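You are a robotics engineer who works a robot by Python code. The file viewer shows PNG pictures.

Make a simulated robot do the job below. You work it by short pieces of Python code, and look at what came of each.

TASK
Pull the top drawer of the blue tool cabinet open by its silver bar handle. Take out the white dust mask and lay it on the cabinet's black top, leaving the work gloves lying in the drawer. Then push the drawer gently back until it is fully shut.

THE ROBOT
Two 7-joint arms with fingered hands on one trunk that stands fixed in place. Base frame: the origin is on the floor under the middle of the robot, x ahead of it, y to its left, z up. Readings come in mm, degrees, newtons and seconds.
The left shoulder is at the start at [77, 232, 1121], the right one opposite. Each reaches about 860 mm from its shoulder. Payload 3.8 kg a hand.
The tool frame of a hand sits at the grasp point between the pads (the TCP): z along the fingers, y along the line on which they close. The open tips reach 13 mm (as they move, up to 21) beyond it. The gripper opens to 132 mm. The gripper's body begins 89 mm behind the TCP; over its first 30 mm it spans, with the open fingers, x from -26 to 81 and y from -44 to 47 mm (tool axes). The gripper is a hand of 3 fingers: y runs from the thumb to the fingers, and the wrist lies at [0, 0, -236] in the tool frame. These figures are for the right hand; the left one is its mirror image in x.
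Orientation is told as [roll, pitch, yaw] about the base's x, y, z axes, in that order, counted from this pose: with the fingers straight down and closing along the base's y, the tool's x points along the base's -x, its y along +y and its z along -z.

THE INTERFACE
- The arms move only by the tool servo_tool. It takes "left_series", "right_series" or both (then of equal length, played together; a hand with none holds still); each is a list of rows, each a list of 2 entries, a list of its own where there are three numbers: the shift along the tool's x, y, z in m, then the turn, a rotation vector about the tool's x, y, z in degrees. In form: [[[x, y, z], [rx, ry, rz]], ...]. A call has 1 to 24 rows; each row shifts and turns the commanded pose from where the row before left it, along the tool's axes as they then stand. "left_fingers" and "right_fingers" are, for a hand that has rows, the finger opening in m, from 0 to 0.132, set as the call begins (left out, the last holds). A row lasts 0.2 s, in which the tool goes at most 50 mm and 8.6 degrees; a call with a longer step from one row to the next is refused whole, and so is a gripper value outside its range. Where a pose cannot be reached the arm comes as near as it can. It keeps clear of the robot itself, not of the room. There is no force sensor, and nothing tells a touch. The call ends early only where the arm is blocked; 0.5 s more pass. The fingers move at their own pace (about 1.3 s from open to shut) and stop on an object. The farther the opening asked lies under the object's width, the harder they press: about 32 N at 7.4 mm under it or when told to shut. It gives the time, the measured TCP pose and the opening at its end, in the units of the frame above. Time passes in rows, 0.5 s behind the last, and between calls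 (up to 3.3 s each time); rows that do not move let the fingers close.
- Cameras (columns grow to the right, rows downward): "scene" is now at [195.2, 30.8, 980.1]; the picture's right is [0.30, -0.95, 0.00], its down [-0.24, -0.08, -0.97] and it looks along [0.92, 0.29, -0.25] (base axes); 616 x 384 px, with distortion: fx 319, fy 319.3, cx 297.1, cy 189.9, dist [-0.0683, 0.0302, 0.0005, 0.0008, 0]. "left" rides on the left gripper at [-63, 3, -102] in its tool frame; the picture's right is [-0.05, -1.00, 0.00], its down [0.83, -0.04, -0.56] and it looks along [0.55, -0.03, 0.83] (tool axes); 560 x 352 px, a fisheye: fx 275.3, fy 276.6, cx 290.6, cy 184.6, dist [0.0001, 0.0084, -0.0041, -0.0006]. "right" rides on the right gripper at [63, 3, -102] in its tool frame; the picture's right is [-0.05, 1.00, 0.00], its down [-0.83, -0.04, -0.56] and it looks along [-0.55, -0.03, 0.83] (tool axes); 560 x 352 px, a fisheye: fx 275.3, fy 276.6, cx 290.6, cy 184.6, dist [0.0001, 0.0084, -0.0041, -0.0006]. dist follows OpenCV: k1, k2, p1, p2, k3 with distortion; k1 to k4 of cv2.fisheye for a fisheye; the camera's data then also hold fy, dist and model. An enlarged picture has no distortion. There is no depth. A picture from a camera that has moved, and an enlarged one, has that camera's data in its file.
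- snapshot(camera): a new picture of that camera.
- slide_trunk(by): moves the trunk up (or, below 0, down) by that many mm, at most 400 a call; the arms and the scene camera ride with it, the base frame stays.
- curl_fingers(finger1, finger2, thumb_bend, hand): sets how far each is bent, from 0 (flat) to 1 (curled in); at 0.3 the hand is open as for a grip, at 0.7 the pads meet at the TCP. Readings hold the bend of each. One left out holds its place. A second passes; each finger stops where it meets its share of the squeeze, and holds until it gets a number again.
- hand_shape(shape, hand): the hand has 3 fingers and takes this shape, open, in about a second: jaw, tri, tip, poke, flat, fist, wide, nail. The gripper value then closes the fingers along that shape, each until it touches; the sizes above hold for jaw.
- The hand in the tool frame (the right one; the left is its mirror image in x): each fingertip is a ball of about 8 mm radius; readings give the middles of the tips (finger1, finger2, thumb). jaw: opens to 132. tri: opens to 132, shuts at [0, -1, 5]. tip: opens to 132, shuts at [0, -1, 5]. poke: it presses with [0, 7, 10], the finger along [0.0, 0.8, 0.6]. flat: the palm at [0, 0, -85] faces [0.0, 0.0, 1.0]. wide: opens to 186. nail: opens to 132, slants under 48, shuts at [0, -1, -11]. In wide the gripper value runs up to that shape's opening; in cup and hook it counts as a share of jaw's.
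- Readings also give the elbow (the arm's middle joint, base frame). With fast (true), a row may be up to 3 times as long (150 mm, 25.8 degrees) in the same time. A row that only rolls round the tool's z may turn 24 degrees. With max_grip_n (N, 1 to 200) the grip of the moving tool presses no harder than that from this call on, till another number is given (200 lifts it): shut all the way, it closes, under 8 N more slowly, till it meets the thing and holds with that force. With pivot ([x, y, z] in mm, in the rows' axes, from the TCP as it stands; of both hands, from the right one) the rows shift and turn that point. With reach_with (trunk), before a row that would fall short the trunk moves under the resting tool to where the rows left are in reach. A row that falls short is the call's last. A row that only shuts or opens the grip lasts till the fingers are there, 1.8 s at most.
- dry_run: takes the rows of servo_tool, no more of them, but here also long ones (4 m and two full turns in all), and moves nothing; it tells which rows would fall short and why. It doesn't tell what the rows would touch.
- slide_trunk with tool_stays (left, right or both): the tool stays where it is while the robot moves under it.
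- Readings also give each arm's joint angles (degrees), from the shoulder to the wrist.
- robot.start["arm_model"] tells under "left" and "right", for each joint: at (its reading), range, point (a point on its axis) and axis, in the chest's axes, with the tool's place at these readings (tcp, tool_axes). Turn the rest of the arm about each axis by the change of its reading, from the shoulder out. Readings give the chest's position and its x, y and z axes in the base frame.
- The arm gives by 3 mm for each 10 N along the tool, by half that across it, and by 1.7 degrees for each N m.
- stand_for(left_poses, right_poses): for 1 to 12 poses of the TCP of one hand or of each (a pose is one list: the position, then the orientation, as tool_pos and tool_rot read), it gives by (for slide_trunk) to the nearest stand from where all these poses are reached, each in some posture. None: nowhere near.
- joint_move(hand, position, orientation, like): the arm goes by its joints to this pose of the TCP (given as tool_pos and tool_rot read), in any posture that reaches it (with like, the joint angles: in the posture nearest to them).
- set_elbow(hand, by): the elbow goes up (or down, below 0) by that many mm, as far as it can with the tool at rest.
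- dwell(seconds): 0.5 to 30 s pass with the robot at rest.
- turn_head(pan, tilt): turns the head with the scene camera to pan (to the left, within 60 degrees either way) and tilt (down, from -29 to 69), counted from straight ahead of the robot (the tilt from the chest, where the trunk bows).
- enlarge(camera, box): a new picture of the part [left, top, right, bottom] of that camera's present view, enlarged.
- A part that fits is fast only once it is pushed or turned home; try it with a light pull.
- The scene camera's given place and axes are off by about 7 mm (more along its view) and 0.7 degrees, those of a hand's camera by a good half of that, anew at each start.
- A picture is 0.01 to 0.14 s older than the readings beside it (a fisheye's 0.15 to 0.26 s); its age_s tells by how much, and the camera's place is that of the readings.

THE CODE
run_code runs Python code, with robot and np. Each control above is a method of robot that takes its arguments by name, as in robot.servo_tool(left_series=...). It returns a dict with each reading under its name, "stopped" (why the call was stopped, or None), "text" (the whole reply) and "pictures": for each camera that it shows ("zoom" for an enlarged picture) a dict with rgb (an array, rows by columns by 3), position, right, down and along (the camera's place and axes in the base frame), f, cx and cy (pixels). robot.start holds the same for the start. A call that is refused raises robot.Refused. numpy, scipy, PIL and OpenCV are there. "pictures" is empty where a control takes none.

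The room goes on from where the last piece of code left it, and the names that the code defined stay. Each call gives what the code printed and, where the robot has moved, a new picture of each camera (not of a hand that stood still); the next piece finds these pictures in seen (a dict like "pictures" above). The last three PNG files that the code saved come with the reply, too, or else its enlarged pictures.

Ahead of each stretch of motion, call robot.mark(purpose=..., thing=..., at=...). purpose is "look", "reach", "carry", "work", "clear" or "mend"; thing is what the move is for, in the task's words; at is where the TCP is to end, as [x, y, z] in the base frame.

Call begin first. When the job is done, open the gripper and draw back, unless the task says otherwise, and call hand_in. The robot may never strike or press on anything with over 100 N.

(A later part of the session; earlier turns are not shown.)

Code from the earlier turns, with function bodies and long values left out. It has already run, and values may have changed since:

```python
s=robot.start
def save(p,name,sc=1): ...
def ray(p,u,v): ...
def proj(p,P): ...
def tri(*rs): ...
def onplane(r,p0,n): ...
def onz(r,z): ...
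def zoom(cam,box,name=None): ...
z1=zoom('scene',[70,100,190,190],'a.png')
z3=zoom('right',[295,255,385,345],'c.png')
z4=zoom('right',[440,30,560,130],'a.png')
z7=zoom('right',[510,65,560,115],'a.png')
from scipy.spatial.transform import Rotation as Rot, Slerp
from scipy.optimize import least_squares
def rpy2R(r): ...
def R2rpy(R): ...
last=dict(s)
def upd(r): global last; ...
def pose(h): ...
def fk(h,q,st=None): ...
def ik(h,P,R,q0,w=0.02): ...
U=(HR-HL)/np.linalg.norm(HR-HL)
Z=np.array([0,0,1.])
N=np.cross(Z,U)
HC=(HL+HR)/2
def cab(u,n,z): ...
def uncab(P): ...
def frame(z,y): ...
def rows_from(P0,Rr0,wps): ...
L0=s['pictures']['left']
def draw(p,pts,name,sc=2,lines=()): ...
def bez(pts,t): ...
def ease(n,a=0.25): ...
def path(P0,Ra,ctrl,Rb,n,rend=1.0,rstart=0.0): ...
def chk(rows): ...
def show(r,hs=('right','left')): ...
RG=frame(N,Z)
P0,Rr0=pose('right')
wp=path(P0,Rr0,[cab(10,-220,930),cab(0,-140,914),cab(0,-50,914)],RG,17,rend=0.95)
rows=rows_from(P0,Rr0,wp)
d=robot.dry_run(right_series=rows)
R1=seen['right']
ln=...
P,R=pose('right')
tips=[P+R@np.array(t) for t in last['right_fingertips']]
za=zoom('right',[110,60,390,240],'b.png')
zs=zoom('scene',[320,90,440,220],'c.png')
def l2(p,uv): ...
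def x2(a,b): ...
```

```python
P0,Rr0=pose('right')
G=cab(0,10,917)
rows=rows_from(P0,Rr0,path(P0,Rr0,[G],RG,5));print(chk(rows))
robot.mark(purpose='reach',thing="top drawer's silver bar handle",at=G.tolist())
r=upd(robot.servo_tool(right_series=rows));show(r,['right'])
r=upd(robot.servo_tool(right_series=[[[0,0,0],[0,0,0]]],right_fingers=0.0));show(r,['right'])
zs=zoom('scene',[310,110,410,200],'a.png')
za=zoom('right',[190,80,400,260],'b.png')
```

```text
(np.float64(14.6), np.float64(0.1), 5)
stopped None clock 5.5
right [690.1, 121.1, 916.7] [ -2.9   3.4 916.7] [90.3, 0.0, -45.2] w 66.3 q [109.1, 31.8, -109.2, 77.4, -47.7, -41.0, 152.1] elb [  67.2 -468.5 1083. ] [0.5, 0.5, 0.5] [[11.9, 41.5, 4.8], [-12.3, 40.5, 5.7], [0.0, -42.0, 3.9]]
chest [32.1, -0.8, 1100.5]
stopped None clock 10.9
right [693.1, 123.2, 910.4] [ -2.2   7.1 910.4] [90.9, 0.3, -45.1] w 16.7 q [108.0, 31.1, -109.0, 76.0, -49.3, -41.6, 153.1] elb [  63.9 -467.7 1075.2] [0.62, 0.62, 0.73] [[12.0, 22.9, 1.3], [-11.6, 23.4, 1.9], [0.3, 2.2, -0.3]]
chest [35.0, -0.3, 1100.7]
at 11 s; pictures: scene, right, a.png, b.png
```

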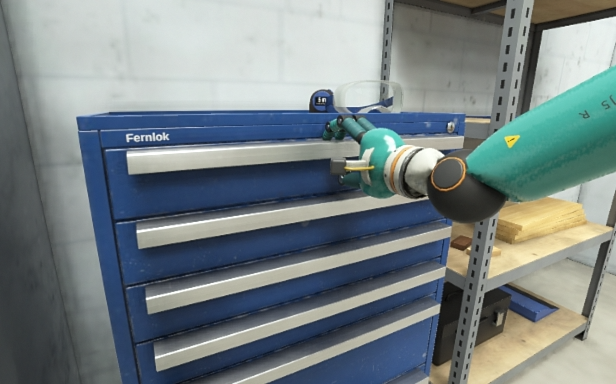

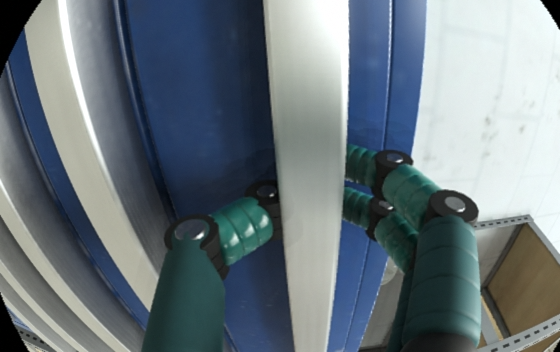

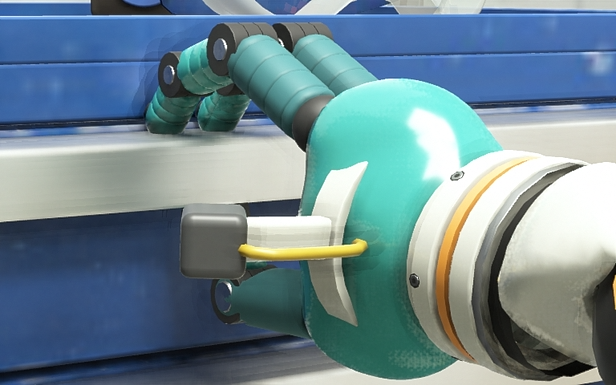

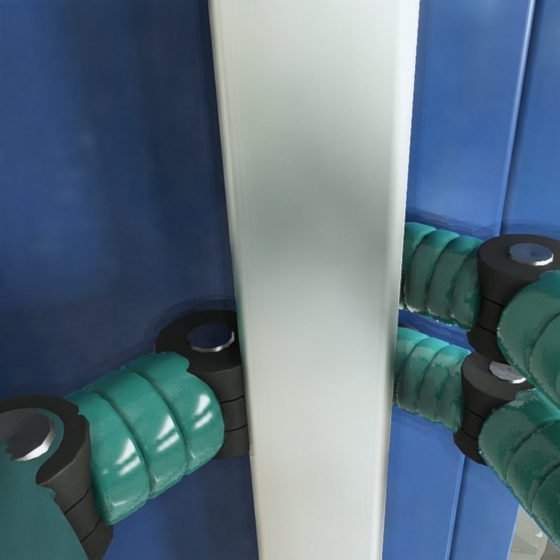

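```python
print(last['chest axes'],last['chest position'])
cmd={'right':(cab(-0.8,9.6,915.6),RG),'left':(np.array(s['left_tool_pos']),rpy2R(s['left_tool_rot']))}
def tilted(az,tilt,yaw):
    a=np.radians(az);t=np.radians(tilt)
    axis=np.cross([np.cos(a),np.sin(a),0],Z)
    return Rot.from_rotvec(axis*t).as_matrix()@rpy2R([0,0,yaw])
RH=tilted(10,33,10);print(RH[:,2]*100,RH[:,0]*100)
PH=cab(-70,-100,1150)
n=18
P0,Rr0=cmd['right'];PULL=265
wpR=[(cab(-0.8,9.6-PULL*e,915.6-4*min(1,(i+1)/3)),RG) for i,e in enumerate(ease(n,0.3))]
rowsR=rows_from(P0,Rr0,wpR)
P1,Rl0=cmd['left']
wpL=path(P1,Rl0,[PH],RH,n);rowsL=rows_from(P1,Rl0,wpL)
print(chk(rowsR),chk(rowsL),[round(x[0][2]*1000,1) for x in rowsR])
q=np.array(last['left_joint angles'])
for P,R in wpL[::3]+[wpL[-1]]:
    q,e=ik('left',P,R,q);print(q,round(e,1),uncab(fk('left',q)[2][3]),uncab(fk('left',q)[2][5]))
print(robot.dry_run(right_series=rowsR,left_series=rowsL)['text'])
```

```text
[[0.9145, 0.0001, -0.4046], [0.0, 1.0, 0.0002], [0.4046, -0.0002, 0.9145]] [35.0, -0.3, 1100.7]
[ 53.6   9.5 -83.9] [-82.6 -14.6 -54.5]
(np.float64(19.0), np.float64(0.0), 18) (np.float64(18.7), np.float64(2.3), 18) [-6.1, -8.7, -11.3, -14.0, -16.6, -19.0, -19.0, -19.0, -19.0, -19.0, -19.0, -19.0, -19.0, -16.6, -14.0, -11.3, -8.7, -6.1]
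[146.8  78.4 -65.3 110.4 -43.1 114.7 -11.1] 0.0 [-540.3  -83.1 1295. ] [-311.8 -210.6 1439.9]
[145.7  75.6 -66.5 109.2 -50.4 112.4 -12. ] 0.0 [-523.7  -82.2 1295.5] [-290.  -210.  1431.4]
[144.2  71.4 -68.8 107.1 -60.9 108.5 -12.8] 0.0 [-498.4  -82.  1295. ] [-256.4 -209.3 1416.1]
[142.8  67.  -71.5 104.5 -71.2 104.3 -12.9] 0.0 [-472.1  -83.2 1293. ] [-221.5 -208.7 1397.5]
[141.4  62.4 -74.6 101.3 -81.1  99.8 -12.3] 0.0 [-444.5  -86.1 1289.1] [-185.3 -207.8 1375.8]
[140.2  58.2 -77.3  97.7 -89.2  96.  -11.3] 0.0 [-420.1  -90.2 1284.1] [-153.9 -206.5 1355.4]
[139.8  56.7 -78.2  96.4 -91.9  94.7 -10.9] 0.0 [-411.7  -92.  1282.1] [-143.1 -206.  1348.2]
every row is in reach
left fingertips at the last pose, as now bent (base frame): [[569.0, 171.0, 1152.0], [549.0, 168.0, 1139.0], [584.0, 23.0, 1146.0]]
right fingertips at the last pose, as now bent (base frame): [[500.0, -53.0, 936.0], [517.0, -70.0, 936.0], [507.0, -63.0, 916.0]]
at 11 s; pictures: scene
```

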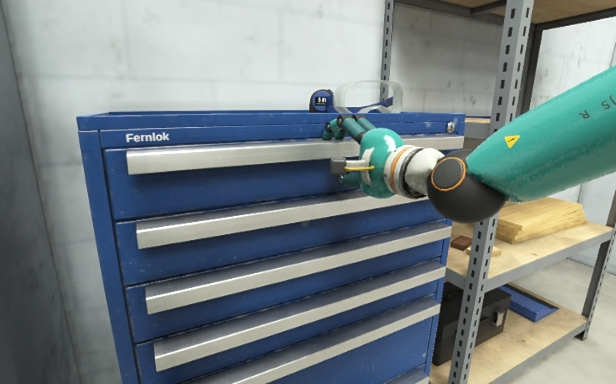

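```python
robot.mark(purpose='work',thing='top drawer (pull open by its handle)',at=wpR[-1][0].tolist())
r=upd(robot.servo_tool(right_series=rowsR,left_series=rowsL));show(r);print(r['text'][:300])
cmd['right']=wpR[-1];cmd['left']=wpL[-1]
```

```text
stopped None clock 15.5
right [508.9, -62.5, 910.7] [   0.5 -254.5  910.7] [91.0, 0.2, -45.3] w 15.0 q [102.8, 67.5, -120.0, 127.4, -62.0, -60.3, 139.3] elb [ 143.8 -655.1 1109.8] [0.61, 0.61, 0.73] [[11.6, 23.3, 3.2], [-11.8, 22.9, 3.3], [0.3, 2.2, -0.3]]
left [569.1, 97.3, 1149.6] [ -70.9  -99.4 1149.6] [0.2, -32.8, 9.7] w 131.5 q [139.0, 56.4, -77.2, 96.1, -92.2, 95.4, -11.4] elb [-412.6  -91.8 1281.2] [0.3, 0.3, 0.3] [[-12.4, 73.9, 5.5], [12.5, 74.0, 4.9], [-0.1, -75.2, 4.2]]
chest [35.3, -0.1, 1101.1]
clock: 15.5
left_tool_pos: [569.1, 97.3, 1149.6]
left_tool_rot: [0.2, -32.8, 9.7]
left_width: 131.5
left_shape: jaw
left_bend: [0.3, 0.3, 0.3]
left_fingertips: [[-12.4, 73.9, 5.5], [12.5, 74.0, 4.9], [-0.1, -75.2, 4.2]]
left_joint angles: [139.0, 56.4, -77.2, 96.1, -92.2, 95.4, -11.4]
left_elbow: [3
at 16 s; pictures: scene, right, left
```

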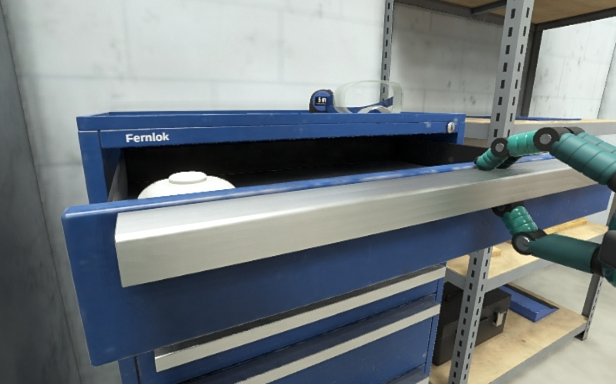

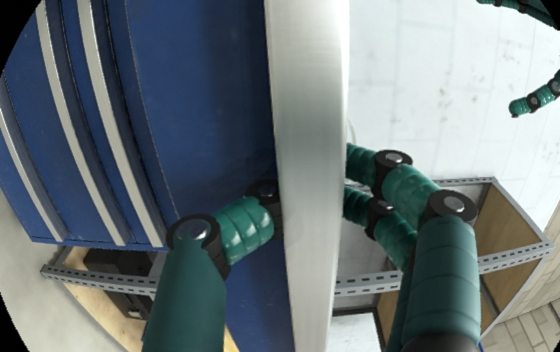

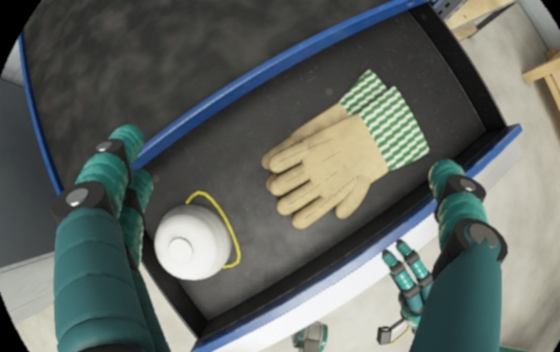

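```python
L2=seen['left'];S2=seen['scene']
m1=zoom('left',[135,180,265,310],'a.png')
m2=zoom('scene',[125,150,250,215],'b.png')
save(L2,'c.png',2)
print(uncab(L2['position']),uncab(S2['position']))
```

```text
[ -71.2 -101.4 1270.6] [-285.6 -411.5  980.4]
at 16 s; pictures: a.png, b.png, c.png
```

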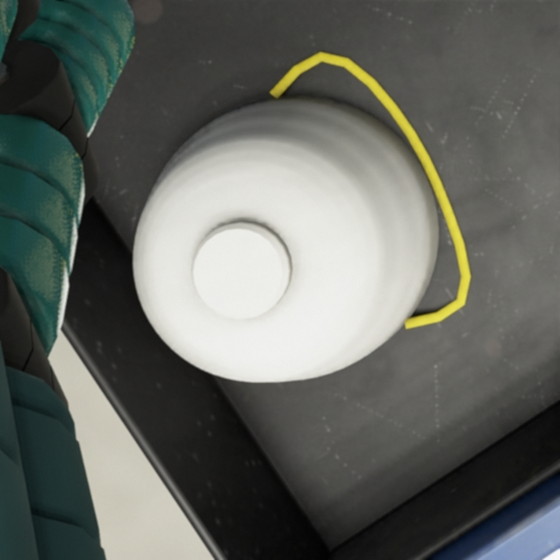

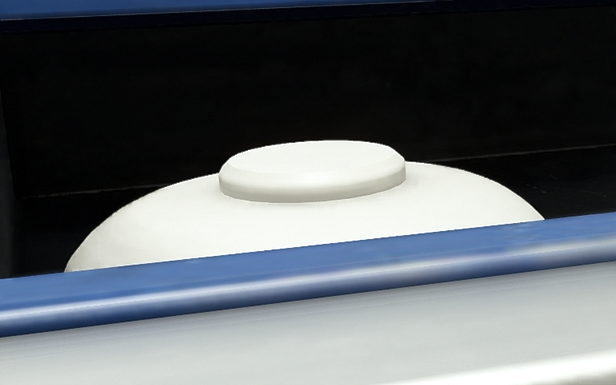

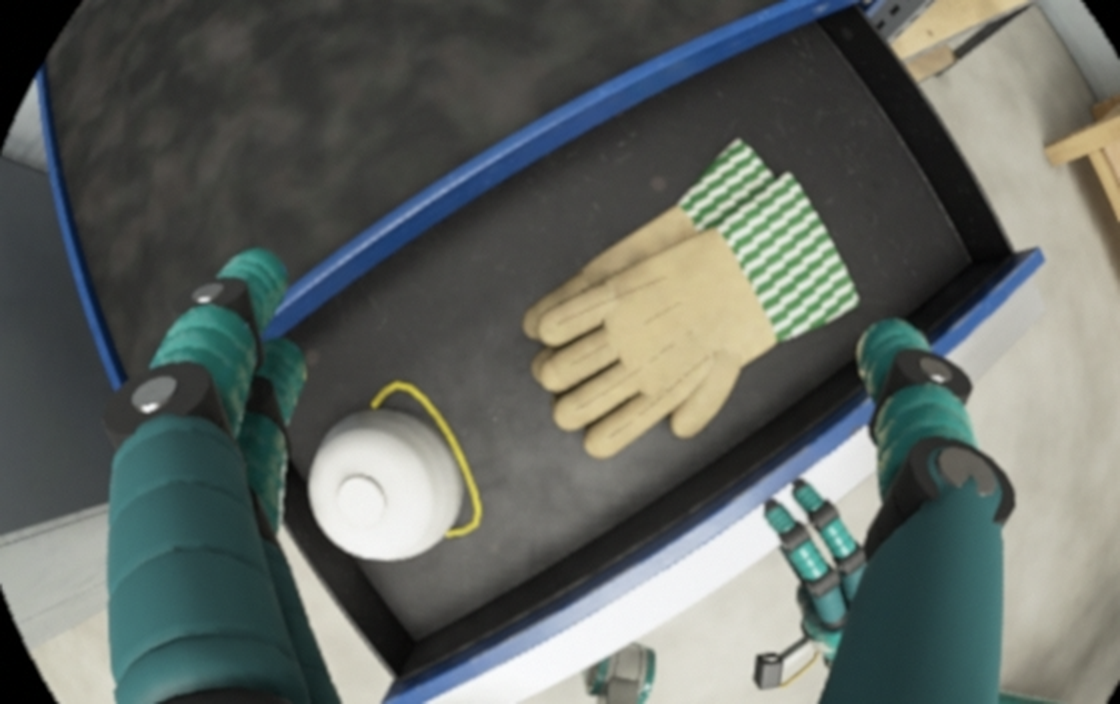

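```python
V,e=tri(ray(m1,241,271),ray(m2,312,156));print('valve',V,uncab(V),e)
for uv in[(193,271),(290,271),(241,222),(241,319)]: print('valve edge',uncab(onz(ray(m1,*uv),V[2]-2)))
print('valve sides scene',[uncab(onplane(ray(m2,*uv),V,N)) for uv in[(219,172),(405,163),(220,190),(405,178)]])
print('dome sil scene',[uncab(onplane(ray(m2,*uv),V,N)) for uv in[(65,270),(100,224),(150,193),(218,174),(408,162),(470,173),(520,196),(545,218)]])
for z in(845,850,855):
    print(z,'floor corner FL',uncab(onz(ray(m1,330,552),z)),'left wall',uncab(onz(ray(m1,92,200),z)),'FR',uncab(onz(ray(L2,485,131),z)),'strap',uncab(onz(ray(m1,273,95),z+3)),uncab(onz(ray(m1,407,325),z+3)),uncab(onz(ray(m1,430,170),z+3)))
print('wall top',uncab(onz(ray(m1,66,328),925)),uncab(onz(ray(m1,215,555),925)))
print('front top',uncab(onz(ray(L2,196,347),932)),uncab(onz(ray(L2,519,125),932)))
print('rim',[uncab(onz(ray(L2,*uv),970)) for uv in[(140,160),(250,80),(380,10),(58,190),(20,40)]])
sil=[(134,262),(140,215),(165,165),(200,128),(250,103),(300,97),(350,107),(400,135),(430,185),(439,230),(432,275),(405,322),(360,358),(310,378),(260,382),(210,374),(170,347),(143,305)]
sil2=[(65,270),(100,224),(150,193),(470,173),(520,196),(545,218)]
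def ell_res(x,rays):
    c=cab(x[0],x[1],x[2]);a=np.radians(x[6]);A=np.stack([(U*np.cos(a)+N*np.sin(a))/x[3],(-U*np.sin(a)+N*np.cos(a))/x[4],Z/x[5]])
    out=[]
    for o,d in rays:
        oo=A@(o-c);dd=A@d;t=-(oo@dd)/(dd@dd);p=oo+dd*t
        if p[2]<0:
            t=-oo[2]/dd[2];p=oo+dd*t
        out.append((np.linalg.norm(p)-1)*55)
    return out
rs=[ray(m1,*p) for p in sil];rs2=[ray(m2,*p) for p in sil2]
o=least_squares(lambda x:ell_res(x,rs+rs2),[*uncab(V)[:2],850,55,60,50,0]);print(o.x,np.round(o.fun,1))
```

```text
valve [442.6 216.2 918.3] [-244.4 -105.9  918.3] [1.1940987593270167, 1.1940987593270351]
valve edge [-259.   -96.6  916.3]
valve edge [-228.7 -116.   916.3]
valve edge [-234.1  -90.7  916.3]
valve edge [-253.8 -121.4  916.3]
valve sides scene [array([-262.5, -105.9,  917.4]), array([-227.9, -105.9,  915.8]), array([-262.6, -105.9,  913.9]), array([-228.1, -105.9,  912.7])]
dome sil scene [array([-290.4, -105.9,  901.8]), array([-283.7, -105.9,  909.8]), array([-274.7, -105.9,  914.7]), array([-262.7, -105.9,  917.1]), array([-227.3, -105.9,  915.9]), array([-215.1, -105.9,  912.4]), array([-205.1, -105.9,  906.5]), array([-200.1, -105.9,  901.2])]
845 floor corner FL [-314.2 -236.3  845. ] left wall [-317.2  -44.7  845. ] FR [ 305.6 -225.7  845. ] strap [-223.   -48.4  848. ] [-228.4 -167.4  848. ] [-182.3 -114.   848. ]
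850 floor corner FL [-311.3 -234.7  850. ] left wall [-314.3  -45.3  850. ] FR [ 301.2 -224.3  850. ] strap [-221.2  -49.   853. ] [-226.5 -166.6  853. ] [-181.  -113.9  853. ]
855 floor corner FL [-308.5 -233.1  855. ] left wall [-311.5  -46.   855. ] FR [ 296.7 -222.8  855. ] strap [-219.4  -49.6  858. ] [-224.7 -165.8  858. ] [-179.6 -113.7  858. ]
wall top [-304.2  -89.6  925. ] [-304.2 -189.   925. ]
front top [-310.3 -236.4  932. ] [ 312.3 -231.5  932. ]
rim [array([-204.7,   12. ,  970. ]), array([-43.3,  16.3, 970. ]), array([153.9,  21.3, 970. ]), array([-349.5,   59.7,  970. ]), array([-351. ,  386.9,  970. ])]
[-245.2 -106.3  853.8   62.6   60.6   67.9  -13.8] [-0.5 -0.5 -0.2  0.6  0.5 -0.3 -0.6  0.6 -0.3 -0.   0.2  0.3 -0.2 -0.4
 -0.5  0.7  0.4 -0.2  0.   0.8 -0.2 -0.7  0.4  0.2]
at 16 s; pictures: none, as the robot has not moved
```

```python
Ct=onz(ray(z3,178,433),969);print('inner corner top',uncab(Ct),'bottom',uncab(onplane(ray(z3,205,422),Ct,N)),uncab(onplane(ray(z3,205,422),Ct,U)))
RM=frame(-Z,N);print(R2rpy(RM))
P1,Rl0=cmd['left'];q=np.array(last['left_joint angles'])
seq=[(cab(-245,-106,985),RM),(cab(-245,-106,868),RM),(cab(-245,-106,1030),RM),(cab(-215,140,1030),RM),(cab(-215,140,970),RM)]
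Pp,Rp=P1,Rl0
for P,R in seq:
    for Pi,Ri in path(Pp,Rp,[P],R,6): q,e=ik('left',Pi,Ri,q)
    Pp,Rp=P,R
    print(uncab(P),q,round(e,1),'elbow',uncab(fk('left',q)[2][3]))
print(robot.dry_run(left_series=rows_from(P1,Rl0,seq))['text'])
t1=zoom('left',[0,0,260,200],'a.png')
t2=zoom('left',[130,60,290,180],'b.png')
```

```text
inner corner top [335.2  39.  969. ] bottom [321.4  39.  970. ] [335.2  55.9 959.4]
[  0.    0.  -45.4]
[-245. -106.  985.] [118.   80.1 -75.5 116.5 -71.8  91.9 -71.9] 0.0 elbow [-536.2  -40.5 1202.5]
[-245. -106.  868.] [106.4  77.5 -81.9 120.2 -85.2  79.2 -69.3] 0.0 elbow [-529.3  -30.1 1157.6]
[-245. -106. 1030.] [122.4  79.8 -73.3 113.  -67.6  97.3 -72.8] 0.0 elbow [-533.7  -45.  1217.6]
[-215.  140. 1030.] [ 120.4   62.7  -79.6   46.6  -81.1  102.5 -124.1] 0.0 elbow [-438.4  -46.5 1197.7]
[-215.  140.  970.] [ 114.    64.8  -79.6   53.5  -80.6   95.8 -121. ] 0.0 elbow [-453.3  -37.3 1171.7]
every row is in reach
left fingertips at the last pose, as now bent (base frame): [[699.0, 412.0, 965.0], [682.0, 429.0, 965.0], [585.0, 316.0, 966.0]]
at 16 s; pictures: scene, a.png, b.png
```

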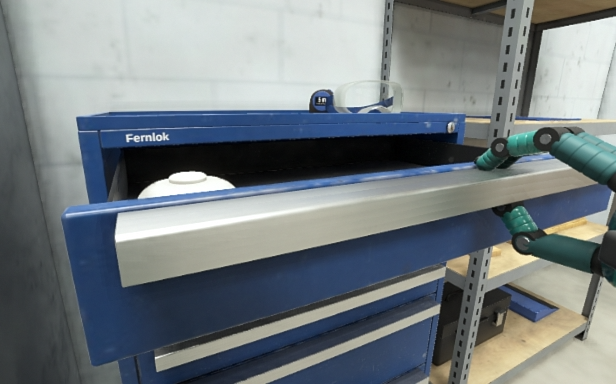

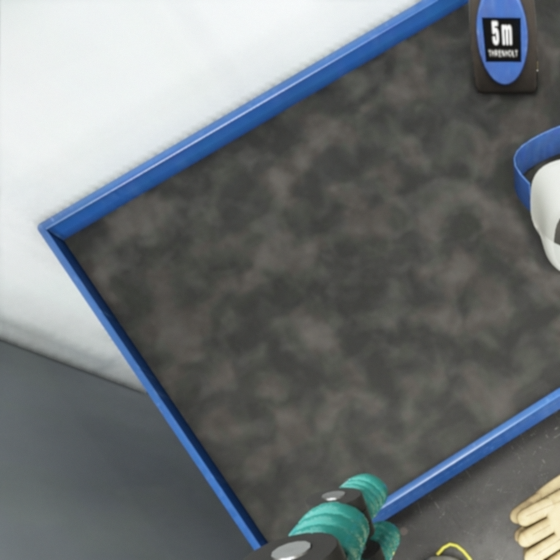

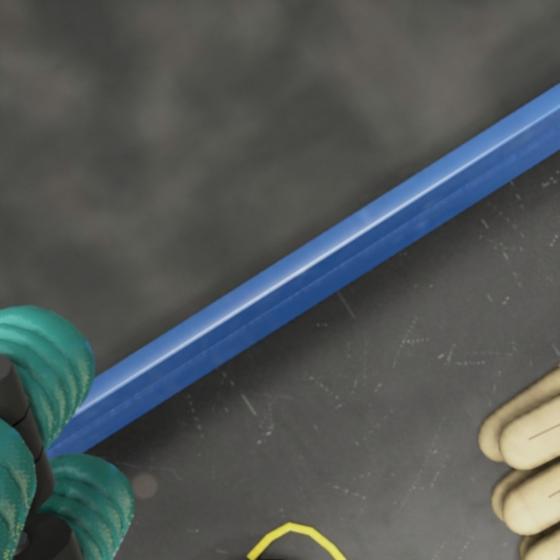

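```python
def lxy(p,uv):
    o,d=ray(p,*uv);return uncab(o)[:2],np.array([d@U,d@N])
k1=zoom('left',[0,200,120,330],'a.png')
print(x2(lxy(z4,(560,316)),lxy(L0,(60,81))),x2(lxy(z4,(400,347)),lxy(L0,(130,52))))
for z in (0,):
    print(uncab(onz(ray(z4,128,398),z)))
ed=lambda u,n:(cab(u,n,0),cab(u,n,1250))
draw(L0,[],'b.png',2,[ed(-500,30)])
draw(z4,[],'c.png',1,[(cab(-500,30,0),cab(-500,30,1000))])
```

```text
[ -72.2 -309.6] [  -0.8 -367.8]
[-506.2   54.9    0. ]
at 16 s; pictures: a.png, b.png, c.png
```

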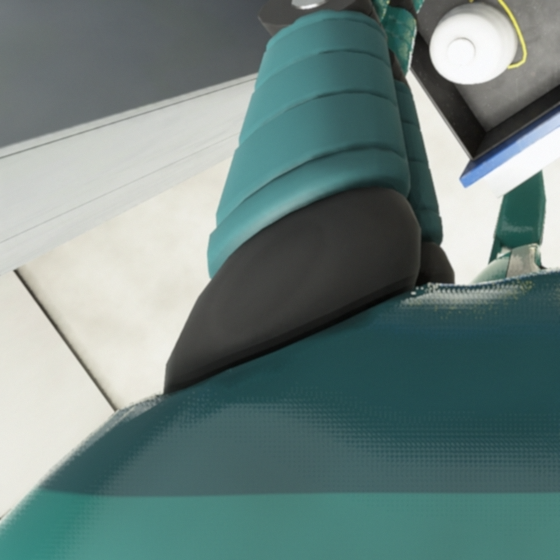

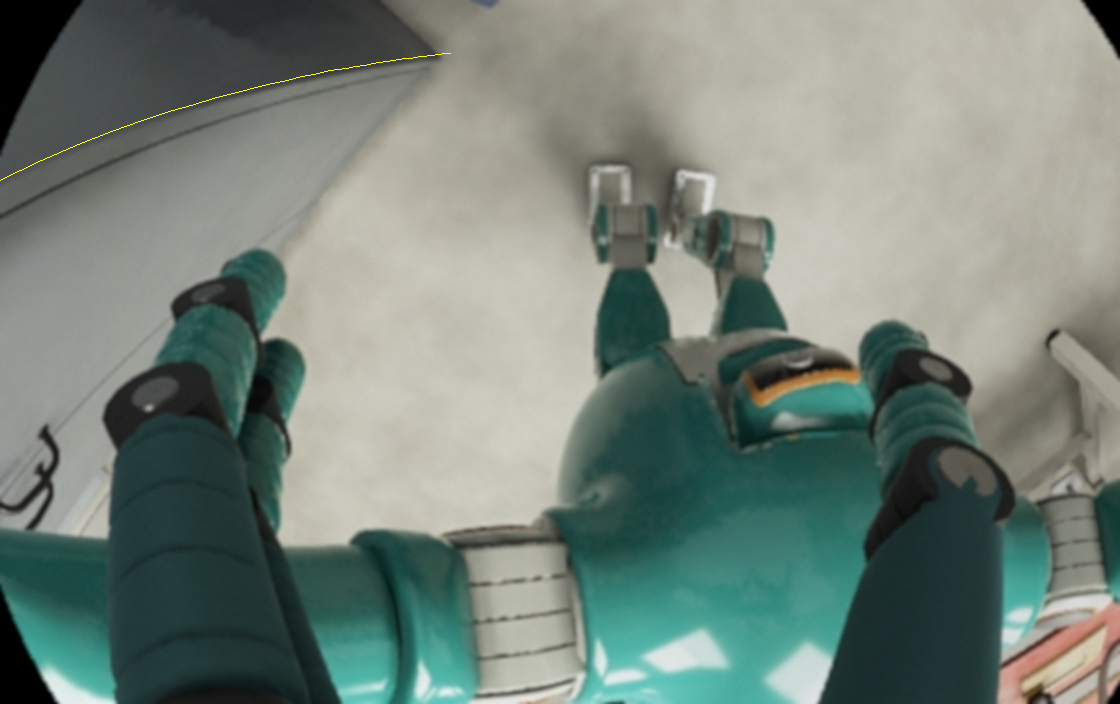

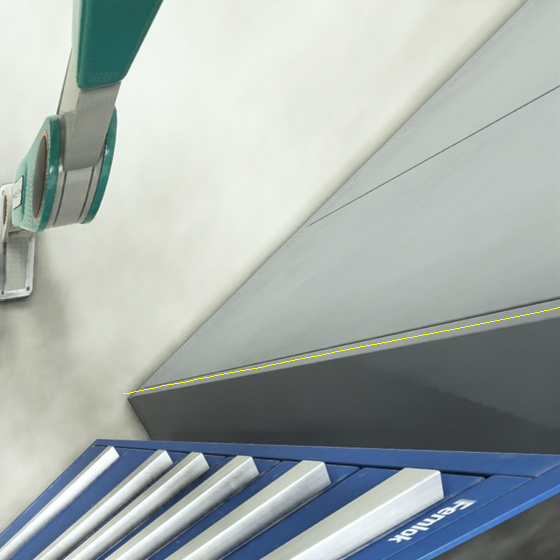

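```python
print(x2(lxy(k1,(20,142)),lxy(L0,(10,86))),x2(lxy(k1,(20,142)),lxy(z4,(560,316))),x2(lxy(k1,(200,86)),lxy(L0,(100,50))))
for p,uv in[(k1,(20,142)),(L0,(10,86)),(z4,(560,316))]:
    o,d=lxy(p,uv);print([ (o+d*(n_-o[1])/d[1]) for n_ in(0,30,50)])
print('door floor line',uncab(onz(ray(k1,17,268),0)),uncab(onz(ray(k1,200,178),0)))
```

```text
[-484.2   14.6] [-463.     8.7] [-483.6   17.2]
[array([-432.1,    0. ]), array([-539.,   30.]), array([-610.2,   50. ])]
[array([-466.8,    0. ]), array([-502.5,   30. ]), array([-526.3,   50. ])]
[array([-452.3,    0. ]), array([-489.2,   30. ]), array([-513.7,   50. ])]
door floor line [-2917.    128.7     0. ] [-2011.1    31.7     0. ]
at 16 s; pictures: none, as the robot has not moved
```

```python
def ik_elb(h,P,R,q0,ez):
    rg=np.array(s['arm_model'][h]['range'],float)
    def f(q):
        p,r,pts=fk(h,q)
        return np.r_[p-P,Rot.from_matrix(r@R.T).as_rotvec()*300,0.3*(pts[3][2]-ez)]
    o=least_squares(f,np.clip(q0,rg[:,0]+1e-3,rg[:,1]-1e-3),bounds=(rg[:,0],rg[:,1]));return o.x
q0=np.array(last['left_joint angles'])
seq=[(cab(-245,-106,985),RM),(cab(-245,-106,868),RM),(cab(-245,-106,1030),RM),(cab(-200,140,1030),RM),(cab(-200,140,975),RM)]
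for up in(0,40,70,100):
    q=ik_elb('left',P1,Rl0,q0,1281+up);print('UP',up,q,uncab(fk('left',q)[2][3]))
    Pp,Rp=P1,Rl0
    for P,R in seq:
        mx=-1e9
        for Pi,Ri in path(Pp,Rp,[P],R,8):
            q,e=ik('left',Pi,Ri,q);E=uncab(fk('left',q)[2][3]);dist=np.hypot(max(0,E[0]+485),15-E[1]);mx=max(mx,-dist)
        Pp,Rp=P,R
        print('  ',uncab(P),q,round(e,1),'elbow',E,'clear',round(-mx))
```

```text
UP 0 [139.4  56.6 -77.6  96.5 -92.1  95.  -10.9] [-411.  -91. 1281.]
   [-245. -106.  985.] [118.5  80.1 -76.  116.5 -71.7  91.6 -72. ] 0.0 elbow [-536.3  -40.8 1203.6] clear 56
   [-245. -106.  868.] [106.8  77.5 -82.5 120.2 -85.1  79.  -69.3] 0.0 elbow [-529.1  -30.3 1158.9] clear 45
   [-245. -106. 1030.] [122.9  79.8 -73.8 113.  -67.5  97.  -72.9] 0.0 elbow [-534.   -45.5 1218.8] clear 46
   [-200.  140. 1030.] [ 121.2   59.2  -80.4   41.7  -81.2  102.4 -125.5] 0.0 elbow [-418.9  -51.8 1197.8] clear 55
   [-200.  140.  975.] [ 115.3   61.5  -80.2   48.9  -80.7   96.4 -122.1] 0.0 elbow [-434.5  -41.6 1173.3] clear 76
UP 40 [150.8  57.3 -94.2  96.5 -84.4  84.9 -11.2] [-426.4 -114.  1321. ]
   [-245. -106.  985.] [132.8  80.8 -94.3 116.6 -68.2  84.3 -74.7] 0.0 elbow [-538.9  -53.9 1240. ] clear 69
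   [-245. -106.  868.] [ 121.2   77.3 -100.6  120.2  -81.5   70.6  -70.4] 0.0 elbow [-520.5  -38.7 1199.3] clear 54
   [-245. -106. 1030.] [136.9  80.7 -92.  113.1 -64.   90.  -76. ] 0.0 elbow [-540.2  -59.9 1253.4] clear 55
   [-200.  140. 1030.] [ 126.5   59.4  -95.4   41.7  -70.3   98.  -126.6] 0.0 elbow [-418.8  -57.3 1215.3] clear 66
   [-200.  140.  975.] [ 121.6   61.7  -95.6   48.9  -70.2   91.3 -123.5] 0.0 elbow [-432.7  -47.  1194.5] clear 81
UP 70 [ 159.9   55.8 -107.5   96.4  -77.9   76.7  -12.5] [-434.6 -138.9 1351. ]
   [-245. -106.  985.] [ 143.5   79.7 -108.   116.5  -65.3   78.9  -77. ] 0.0 elbow [-537.9  -66.2 1266.7] clear 81
   [-245. -106.  868.] [ 131.6   75.5 -113.9  120.   -78.4   64.1  -71.6] 0.0 elbow [-510.6  -48.3 1229.2] clear 63
   [-245. -106. 1030.] [ 147.5   79.9 -105.7  113.   -61.1   84.9  -78.7] 0.0 elbow [-542.   -73.1 1278.8] clear 65
   [-200.  140. 1030.] [ 130.4   58.8 -106.5   41.7  -62.1   94.8 -128. ] 0.0 elbow [-416.5  -62.6 1227.6] clear 75
   [-200.  140.  975.] [ 126.2   61.  -106.9   48.9  -62.3   87.8 -125. ] 0.0 elbow [-428.9  -52.4 1209.3] clear 88
UP 100 [ 169.3   52.1 -121.9   96.1  -69.6   67.5  -15.3] [-438.6 -173.3 1381. ]
   [-245. -106.  985.] [ 154.    77.  -121.8  116.2  -61.5   72.9  -80.1] 0.0 elbow [-533.8  -82.2 1295.3] clear 97
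   [-245. -106.  868.] [ 141.4   71.9 -127.   119.6  -74.1   56.8  -73.7] 0.0 elbow [-496.3  -62.1 1260.4] clear 77
   [-245. -106. 1030.] [ 157.9   77.5 -119.5  112.7  -57.4   79.3  -82.1] 0.0 elbow [-541.   -89.8 1305.9] clear 79
   [-200.  140. 1030.] [ 134.    57.6 -117.4   41.5  -53.9   91.9 -129.9] 0.0 elbow [-412.5  -68.6 1239. ] clear 87
   [-200.  140.  975.] [ 130.4   59.6 -117.8   48.7  -54.3   84.5 -127.1] 0.0 elbow [-423.1  -58.8 1222.9] clear 96
at 16 s; pictures: none, as the robot has not moved
```

```python
def clear(q):
    pts=np.array([uncab(p) for p in fk('left',q)[2]])
    ch=np.vstack([np.linspace(pts[1],pts[3],10),np.linspace(pts[3],pts[5],10)])
    return np.min(np.hypot(np.maximum(0,ch[:,0]+485),np.maximum(0,15-ch[:,1])))
PRE=cab(-245,-106,1000)
for ez in(1300,1325,1345):
    q=ik_elb('left',PRE,RM,np.array([154,77,-121.8,116,-61,73,-80.]),ez);qpre=q.copy();print('EZ',ez,q,uncab(fk('left',q)[2][3]),round(clear(q)))
    Pp,Rp=PRE,RM
    for P,R in seq[1:]:
        mn=1e9
        for Pi,Ri in path(Pp,Rp,[P],R,8):
            q,e=ik('left',Pi,Ri,q);mn=min(mn,clear(q))
        Pp,Rp=P,R
        print('  ',uncab(P),q,round(e,1),'elbow',uncab(fk('left',q)[2][3]),'clear',round(mn))
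    if ez==1325: QP=qpre
for t in np.linspace(0,1,9):
    q=q0+(QP-q0)*t;P,R,pts=fk('left',q);print(round(t,2),uncab(P),R2rpy(R),uncab(pts[3]),round(clear(q)))
```

```text
EZ 1300 [ 155.7   77.2 -121.6  115.1  -59.9   74.8  -80.9] [-536.5  -85.4 1300. ] 100
   [-245. -106.  868.] [ 141.7   71.7 -127.5  119.6  -73.9   56.6  -73.8] 0.0 elbow [-495.7  -62.7 1261.5] clear 78
   [-245. -106. 1030.] [ 158.2   77.4 -120.   112.7  -57.2   79.1  -82.2] 0.0 elbow [-540.9  -90.5 1306.8] clear 79
   [-200.  140. 1030.] [ 134.1   57.5 -117.7   41.5  -53.6   91.8 -129.9] 0.0 elbow [-412.3  -68.8 1239.4] clear 79
   [-200.  140.  975.] [ 130.5   59.6 -118.2   48.7  -54.    84.4 -127.2] 0.0 elbow [-422.9  -59.  1223.4] clear 97
EZ 1325 [ 163.8   73.6 -132.8  114.8  -55.6   69.5  -84.5] [-530.6 -103.1 1325. ] 118
   [-245. -106.  868.] [ 149.1   67.2 -137.9  119.3  -68.9   49.8  -76.7] 0.0 elbow [-479.3  -78.8 1288.2] clear 94
   [-245. -106. 1030.] [ 166.3   74.1 -131.3  112.4  -53.1   74.1  -85.8] 0.0 elbow [-537.  -108.4 1331. ] clear 96
   [-200.  140. 1030.] [ 136.7   56.2 -126.3   41.4  -46.8   89.7 -131.7] 0.0 elbow [-407.8  -74.2 1247.6] clear 90
   [-200.  140.  975.] [ 133.5   58.  -126.8   48.6  -47.4   81.9 -129.2] 0.0 elbow [-416.8  -64.7 1233.3] clear 105
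EZ 1345 [ 169.2   69.8 -141.1  114.5  -51.4   65.1  -88.1] [-523.3 -119.8 1345. ] 133
   [-245. -106.  868.] [ 153.9   62.7 -145.4  119.   -63.7   44.2  -80.1] 0.0 elbow [-463.2  -94.6 1308.5] clear 112
   [-245. -106. 1030.] [ 170.    71.8 -136.9  112.2  -50.6   71.4  -88.1] 0.0 elbow [-533.6 -119.1 1343.6] clear 113
   [-200.  140. 1030.] [ 137.9   55.4 -130.5   41.4  -43.4   88.7 -132.7] 0.0 elbow [-405.2  -77.  1251.4] clear 96
   [-200.  140.  975.] [ 134.9   57.1 -131.    48.5  -44.    80.8 -130.3] 0.0 elbow [-413.4  -67.8 1237.8] clear 109
0.0 [ -69.6  -99.5 1149.3] [  0.3 -32.7   9.6] [-409.6  -90.6 1279.5] 130
0.12 [ -85.5  -97.6 1129.6] [  7.4 -29.1  -1.6] [-422.9  -92.1 1289.4] 124
0.25 [-104.3  -94.9 1109.4] [ 12.  -24.  -10.9] [-436.8  -93.6 1298.3] 119
0.38 [-125.6  -92.3 1089.2] [ 14.2 -18.3 -18.5] [-451.4  -95.2 1305.9] 115
0.5 [-148.9  -90.7 1069.4] [ 14.3 -12.7 -24.9] [-466.5  -96.8 1312.4] 113
0.62 [-173.3  -90.8 1050.4] [ 12.6  -7.7 -30.5] [-482.1  -98.4 1317.5] 113
0.75 [-198.   -93.2 1032.4] [  9.4  -3.7 -35.8] [-498.1  -99.9 1321.4] 115
0.88 [-222.1  -98.2 1015.5] [  5.1  -1.1 -40.7] [-514.3 -101.5 1323.9] 117
1.0 [-245. -106. 1000.] [  0.    0.  -45.4] [-530.6 -103.1 1325. ] 118
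at 16 s; pictures: none, as the robot has not moved
```

```python
robot.mark(purpose='reach',thing='white dust mask',at=cab(-245,-106,868).tolist())
r=upd(robot.joint_move(hand='left',position=PRE.tolist(),orientation=R2rpy(RM).tolist(),like=QP.tolist()));show(r);print(r['text'][:200])
cmd['left']=(PRE,RM)
```

```text
stopped None clock 17.7
right [508.8, -62.5, 910.7] [   0.4 -254.6  910.7] [91.0, 0.2, -45.3] w 15.0 q [102.9, 67.6, -120.0, 127.5, -61.9, -60.2, 139.2] elb [ 146.9 -655.1 1111.6] [0.61, 0.61, 0.73] [[11.6, 23.3, 3.2], [-11.8, 22.9, 3.3], [0.3, 2.2, -0.3]]
left [441.5, 216.7, 998.8] [-245.5 -106.3  998.8] [-0.1, 0.2, -45.2] w 131.5 q [159.7, 75.6, -126.9, 114.8, -57.8, 72.6, -82.5] elb [-535.6  -93.  1312.2] [0.3, 0.3, 0.3] [[-12.4, 73.9, 5.5], [12.5, 74.0, 4.9], [-0.1, -75.2, 4.2]]
chest [35.4, -0.1, 1100.4]
clock: 17.7
left_tool_pos: [441.5, 216.7, 998.8]
left_tool_rot: [-0.1, 0.2, -45.2]
left_width: 131.5
left_shape: jaw
left_bend: [0.3, 0.3, 0.3]
left_fingertips: [[-12.4, 73.9, 5.5], [12.5, 74.0, 4.9],
at 18 s; pictures: scene, left
```

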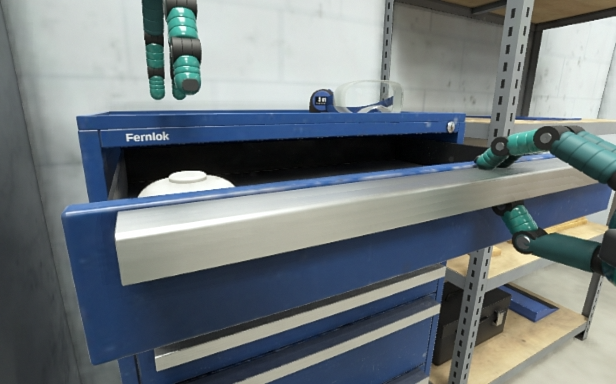

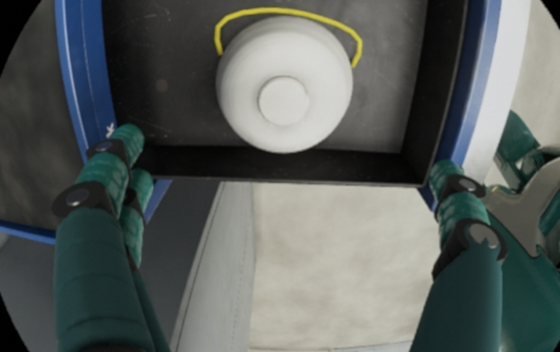

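```python
L3=seen['left'];S3=seen['scene']
m3=zoom('left',[195,0,375,170],'a.png')
m4=zoom('left',[40,0,540,240],'b.png')
m5=zoom('scene',[110,50,260,210],'c.png')
print(uncab(L3['position']))
```

```text
[-182.3 -103.2 1101. ]
at 18 s; pictures: a.png, b.png, c.png
```

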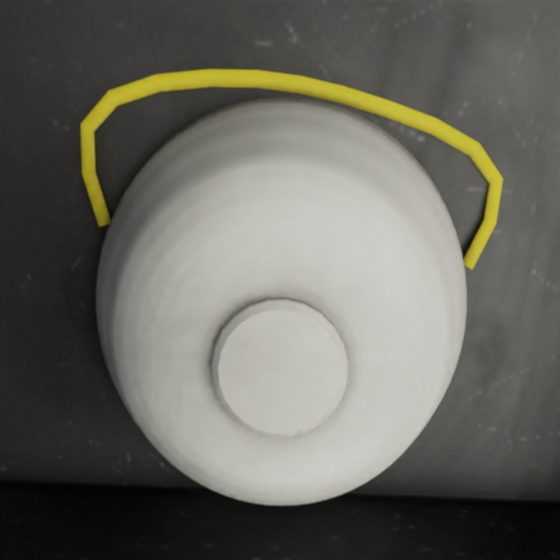

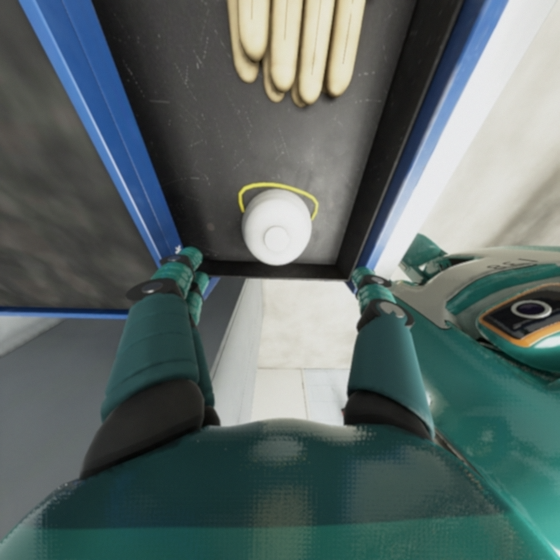

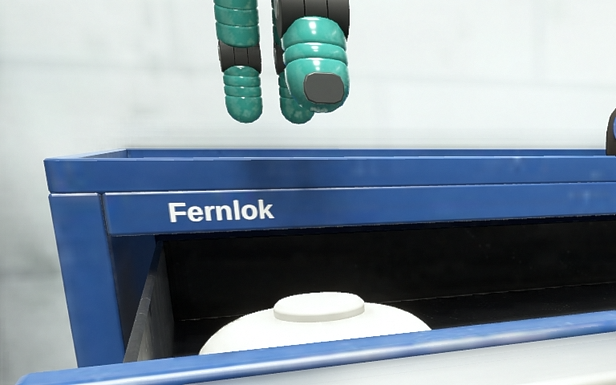

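```python
V2,e=tri(ray(m3,283,370),ray(m5,319,300));print('valve',uncab(V2),e)
V3,e=tri(ray(m3,283,370),ray(m1,241,271));print('valve LL',uncab(V3),e)
for nm,a,b in[('strap end1',(102,225),(273,95)),('strap end2',(470,266),(407,325)),('strap c1',(87,125),(324,57)),('strap c2',(496,180),(463,303))]:
    X,e=tri(ray(m3,*a),ray(m1,*b));print(nm,uncab(X),e)
X,e=tri(ray(m4,335,264),ray(m1,330,552));print('floor corner',uncab(X),e)
sil3=[(96,300),(101,255),(122,200),(160,150),(205,117),(280,99),(350,108),(405,143),(445,200),(463,260),(467,300),(458,360),(430,425),(390,470),(340,498),(283,506),(225,495),(170,460),(125,405),(102,350)]
rs3=[ray(m3,*p) for p in sil3]
for zb in(850,856,862):
    def f(x): return ell_res([x[0],x[1],zb,*x[2:]],rs+rs2+rs3)
    o=least_squares(f,[-245,-106,55,60,60,0]);print(zb,o.x,np.round(np.sqrt(np.mean(o.fun**2)),2))
P,R=pose('left');tips=[P+R@np.array(t) for t in last['left_fingertips']];print([proj(m5,t) for t in tips])
print([proj(L3,t) for t in tips])
print('front wall inner top',uncab(onz(ray(m4,420,100),925)),'cab face',uncab(onz(ray(m4,55,100),970)),uncab(onz(ray(m4,118,100),935)))
```

```text
valve [-241.3 -101.7  916.7] [3.602638668317718, 3.602638668317738]
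valve LL [-226.9 -104.1  951.8] [1.5987082042586087, 1.5987082042586762]
strap end1 [-208.5  -52.7  890.1] [1.131515481386257, 1.1315154813863368]
strap end2 [-217.5 -160.3  873.5] [3.234459171786624, 3.23445917178657]
strap c1 [-186.1  -49.   880.1] [1.43657218237915, 1.436572182379103]
strap c2 [-195.2 -166.   865.4] [3.732329140487535, 3.732329140487511]
floor corner [-311.2 -234.9  842.9] [3.927609928427265, 3.92760992842721]
850 [-243.  -103.8   63.2   61.4   71.9    5.2] 2.29
856 [-242.2 -103.8   62.8   60.6   64.4    1.9] 2.17
862 [-241.3 -103.8   62.4   59.7   57.    -0.4] 2.13
[array([[307.2, 111.6]]), array([[248.9, 109. ]]), array([[337.1,  86.7]])]
[array([[135.6, 140.4]]), array([[145.4, 184.8]]), array([[438.1, 177.2]])]
front wall inner top [-111.4 -218.4  925. ] cab face [-142.    39.7  970. ] [-128.6   28.1  935. ]
at 18 s; pictures: none, as the robot has not moved
```

```python
def luz(p,uv,off=np.zeros(3)):
    o,d=ray(p,*uv);o=uncab(o+off);return o[[0,2]],np.array([d@U,d[2]])
offL=lambda p:np.array(p['along'])*6
w1=zoom('left',[330,120,450,220],'a.png')
w2=zoom('left',[0,170,130,270],'b.png')
w3=zoom('scene',[95,135,155,215],'c.png')
```

```text
at 18 s; pictures: a.png, b.png, c.png
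```

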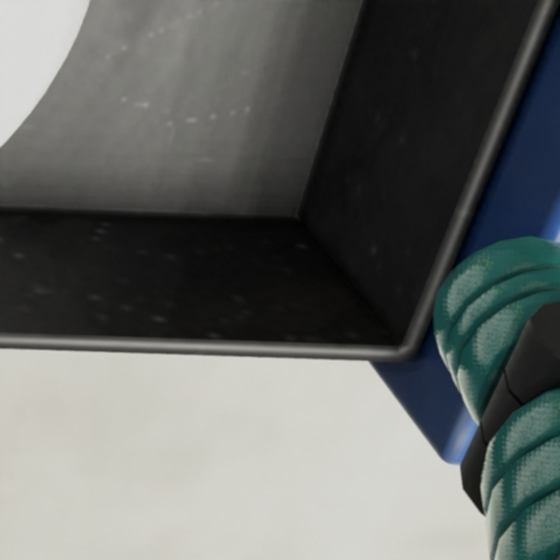

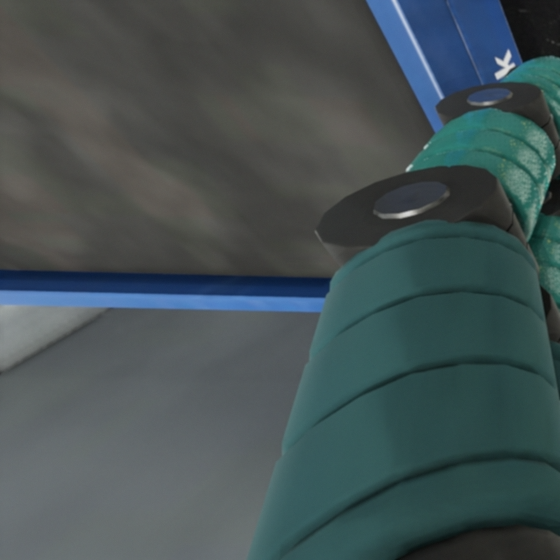

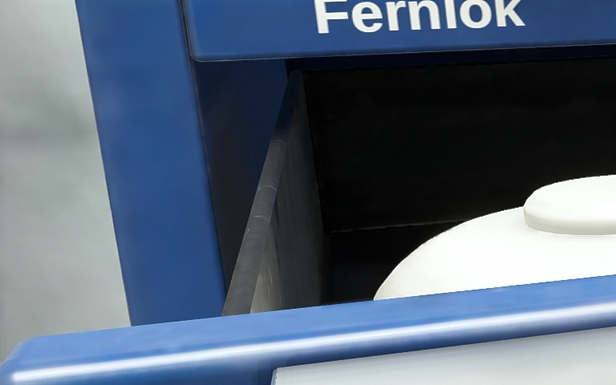

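```python
for oS,oL in((0*U,0*U),(4.5*U,offL(L3))):
    top=x2(luz(w3,(250,310),oS),luz(w1,(100,338),oL));print('wall top inner',top)
    o,d=luz(w1,(100,211),oL);print(' floor',o+d*(top[0]-o[0])/d[0])
    o,d=luz(w3,(330,232),oS);print(' floor by scene back corner',o+d*(top[0]-o[0])/d[0])
    o,d=luz(w2,(150,309),oL);outer=x2((o,d),luz(z1,(77,71),oS));print(' rim outer top',outer)
    o,d=luz(w2,(150,293),oL);inn=o+d*(outer[1]-o[1])/d[1];print(' rim inner top',inn)
    o,d=luz(w2,(150,273),oL);print(' mat',o+d*(inn[0]-o[0])/d[0])
    print(' front rim inner',uncab(onz((lambda r:(r[0]+oL,r[1]))(ray(w2,400,65)),outer[1])))
```

```text
wall top inner [-310.5  902.4]
 floor [-310.5  838.7]
 floor by scene back corner [-310.5  824.8]
 rim outer top [-353.2  971. ]
 rim inner top [-343.1  971. ]
 mat [-343.1  960.7]
 front rim inner [-238.7   29.3  971. ]
wall top inner [-301.4  916.7]
 floor [-301.4  859.1]
 floor by scene back corner [-301.4  853.5]
 rim outer top [-350.3  970.8]
 rim inner top [-340.5  970.8]
 mat [-340.5  960.8]
 front rim inner [-240.    24.2  970.8]
at 18 s; pictures: none, as the robot has not moved
```

```python
GM=cab(-240,-103.5,874)
P1,Rl0=cmd['left']
wp=path(P1,Rl0,[cab(-240,-103.5,960),GM],RM,8);rows=rows_from(P1,Rl0,wp);print(chk(rows))
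robot.mark(purpose='reach',thing='white dust mask',at=GM.tolist())
r=upd(robot.servo_tool(left_series=rows));show(r,['left']);cmd['left']=wp[-1]
print(clear(np.array(last['left_joint angles'])))
```

```text
(np.float64(19.4), np.float64(0.0), 8)
stopped None clock 19.7
left [446.7, 214.6, 873.2] [-240.4 -104.1  873.2] [-0.1, 0.3, -45.2] w 131.5 q [138.7, 73.0, -121.7, 118.6, -74.3, 60.7, -73.5] elb [-503.3  -58.  1247.6] [0.3, 0.3, 0.3] [[-12.4, 73.9, 5.5], [12.5, 74.0, 4.9], [-0.1, -75.2, 4.2]]
chest [36.3, -0.0, 1098.2]
71.77797747164354
at 20 s; pictures: scene, left
```

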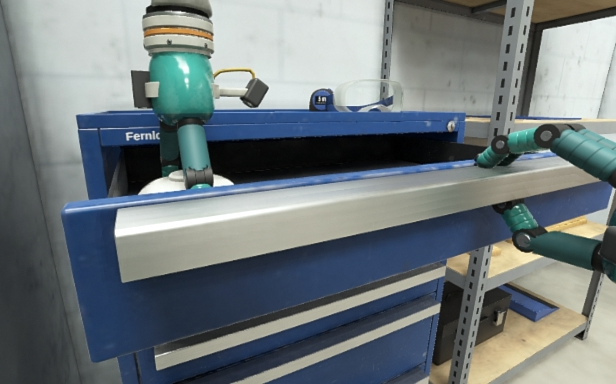

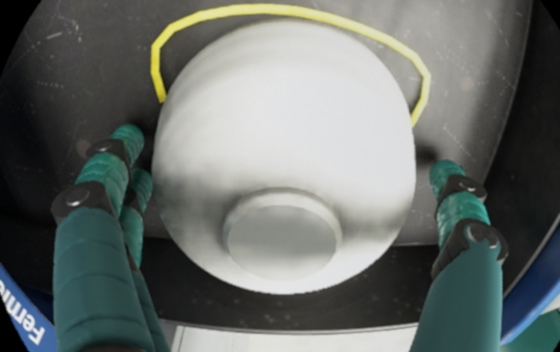

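```python
L4=seen['left']
r=upd(robot.servo_tool(left_series=[[[0,0,0],[0,0,0]]],left_fingers=0.0,max_grip_n=8));show(r)
```

```text
stopped None clock 21.8
right [508.7, -62.6, 910.8] [   0.4 -254.7  910.8] [91.0, 0.1, -45.3] w 15.0 q [103.2, 67.8, -120.0, 127.8, -61.9, -60.2, 139.1] elb [ 146.9 -655.1 1111.6] [0.61, 0.61, 0.73] [[11.6, 23.3, 3.2], [-11.8, 22.9, 3.3], [0.3, 2.2, -0.3]]
left [447.0, 214.1, 873.5] [-239.8 -104.2  873.5] [-0.1, 0.2, -45.2] w 104.7 q [138.7, 73.1, -121.7, 118.6, -74.2, 60.8, -73.6] elb [-498.1  -59.9 1249.3] [0.4, 0.4, 0.38] [[-11.5, 58.5, 6.0], [12.0, 57.3, 6.3], [0.0, -61.4, 5.1]]
chest [36.2, -0.1, 1098.2]
at 22 s; pictures: scene, left
```

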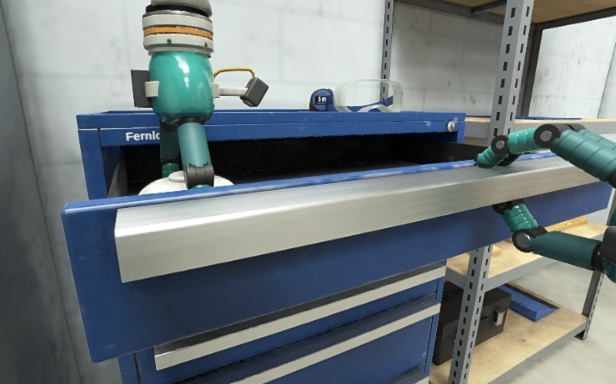

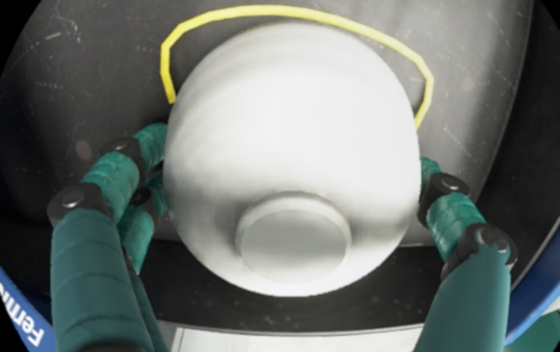

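```python
L5=seen['left']
P1,Rl0=cmd['left']
UP=cab(-228,-85,1025)
wp=path(P1,Rl0,[cab(-240,-103.5,940),cab(-238,-103.5,1000),UP],RM,9);rows=rows_from(P1,Rl0,wp);print(chk(rows))
PL=cab(-195,140,979)
robot.mark(purpose='carry',thing="white dust mask (to the cabinet's black top)",at=PL.tolist())
r=upd(robot.servo_tool(left_series=rows));show(r,['left']);cmd['left']=wp[-1]
c1=zoom('scene',[100,20,300,180],'a.png')
```

```text
(np.float64(21.1), np.float64(0.0), 9)
stopped None clock 24.1
left [468.5, 219.1, 1025.8] [-228.3  -85.4 1025.8] [-0.1, 0.2, -45.2] w 84.8 q [151.8, 76.0, -114.4, 107.0, -59.0, 81.5, -84.1] elb [-523.5  -83.3 1293.8] [0.44, 0.45, 0.44] [[-11.8, 50.3, 5.3], [12.3, 49.5, 4.4], [-0.4, -52.5, 4.9]]
chest [36.3, -0.2, 1098.6]
at 24 s; pictures: scene, left, a.png
```

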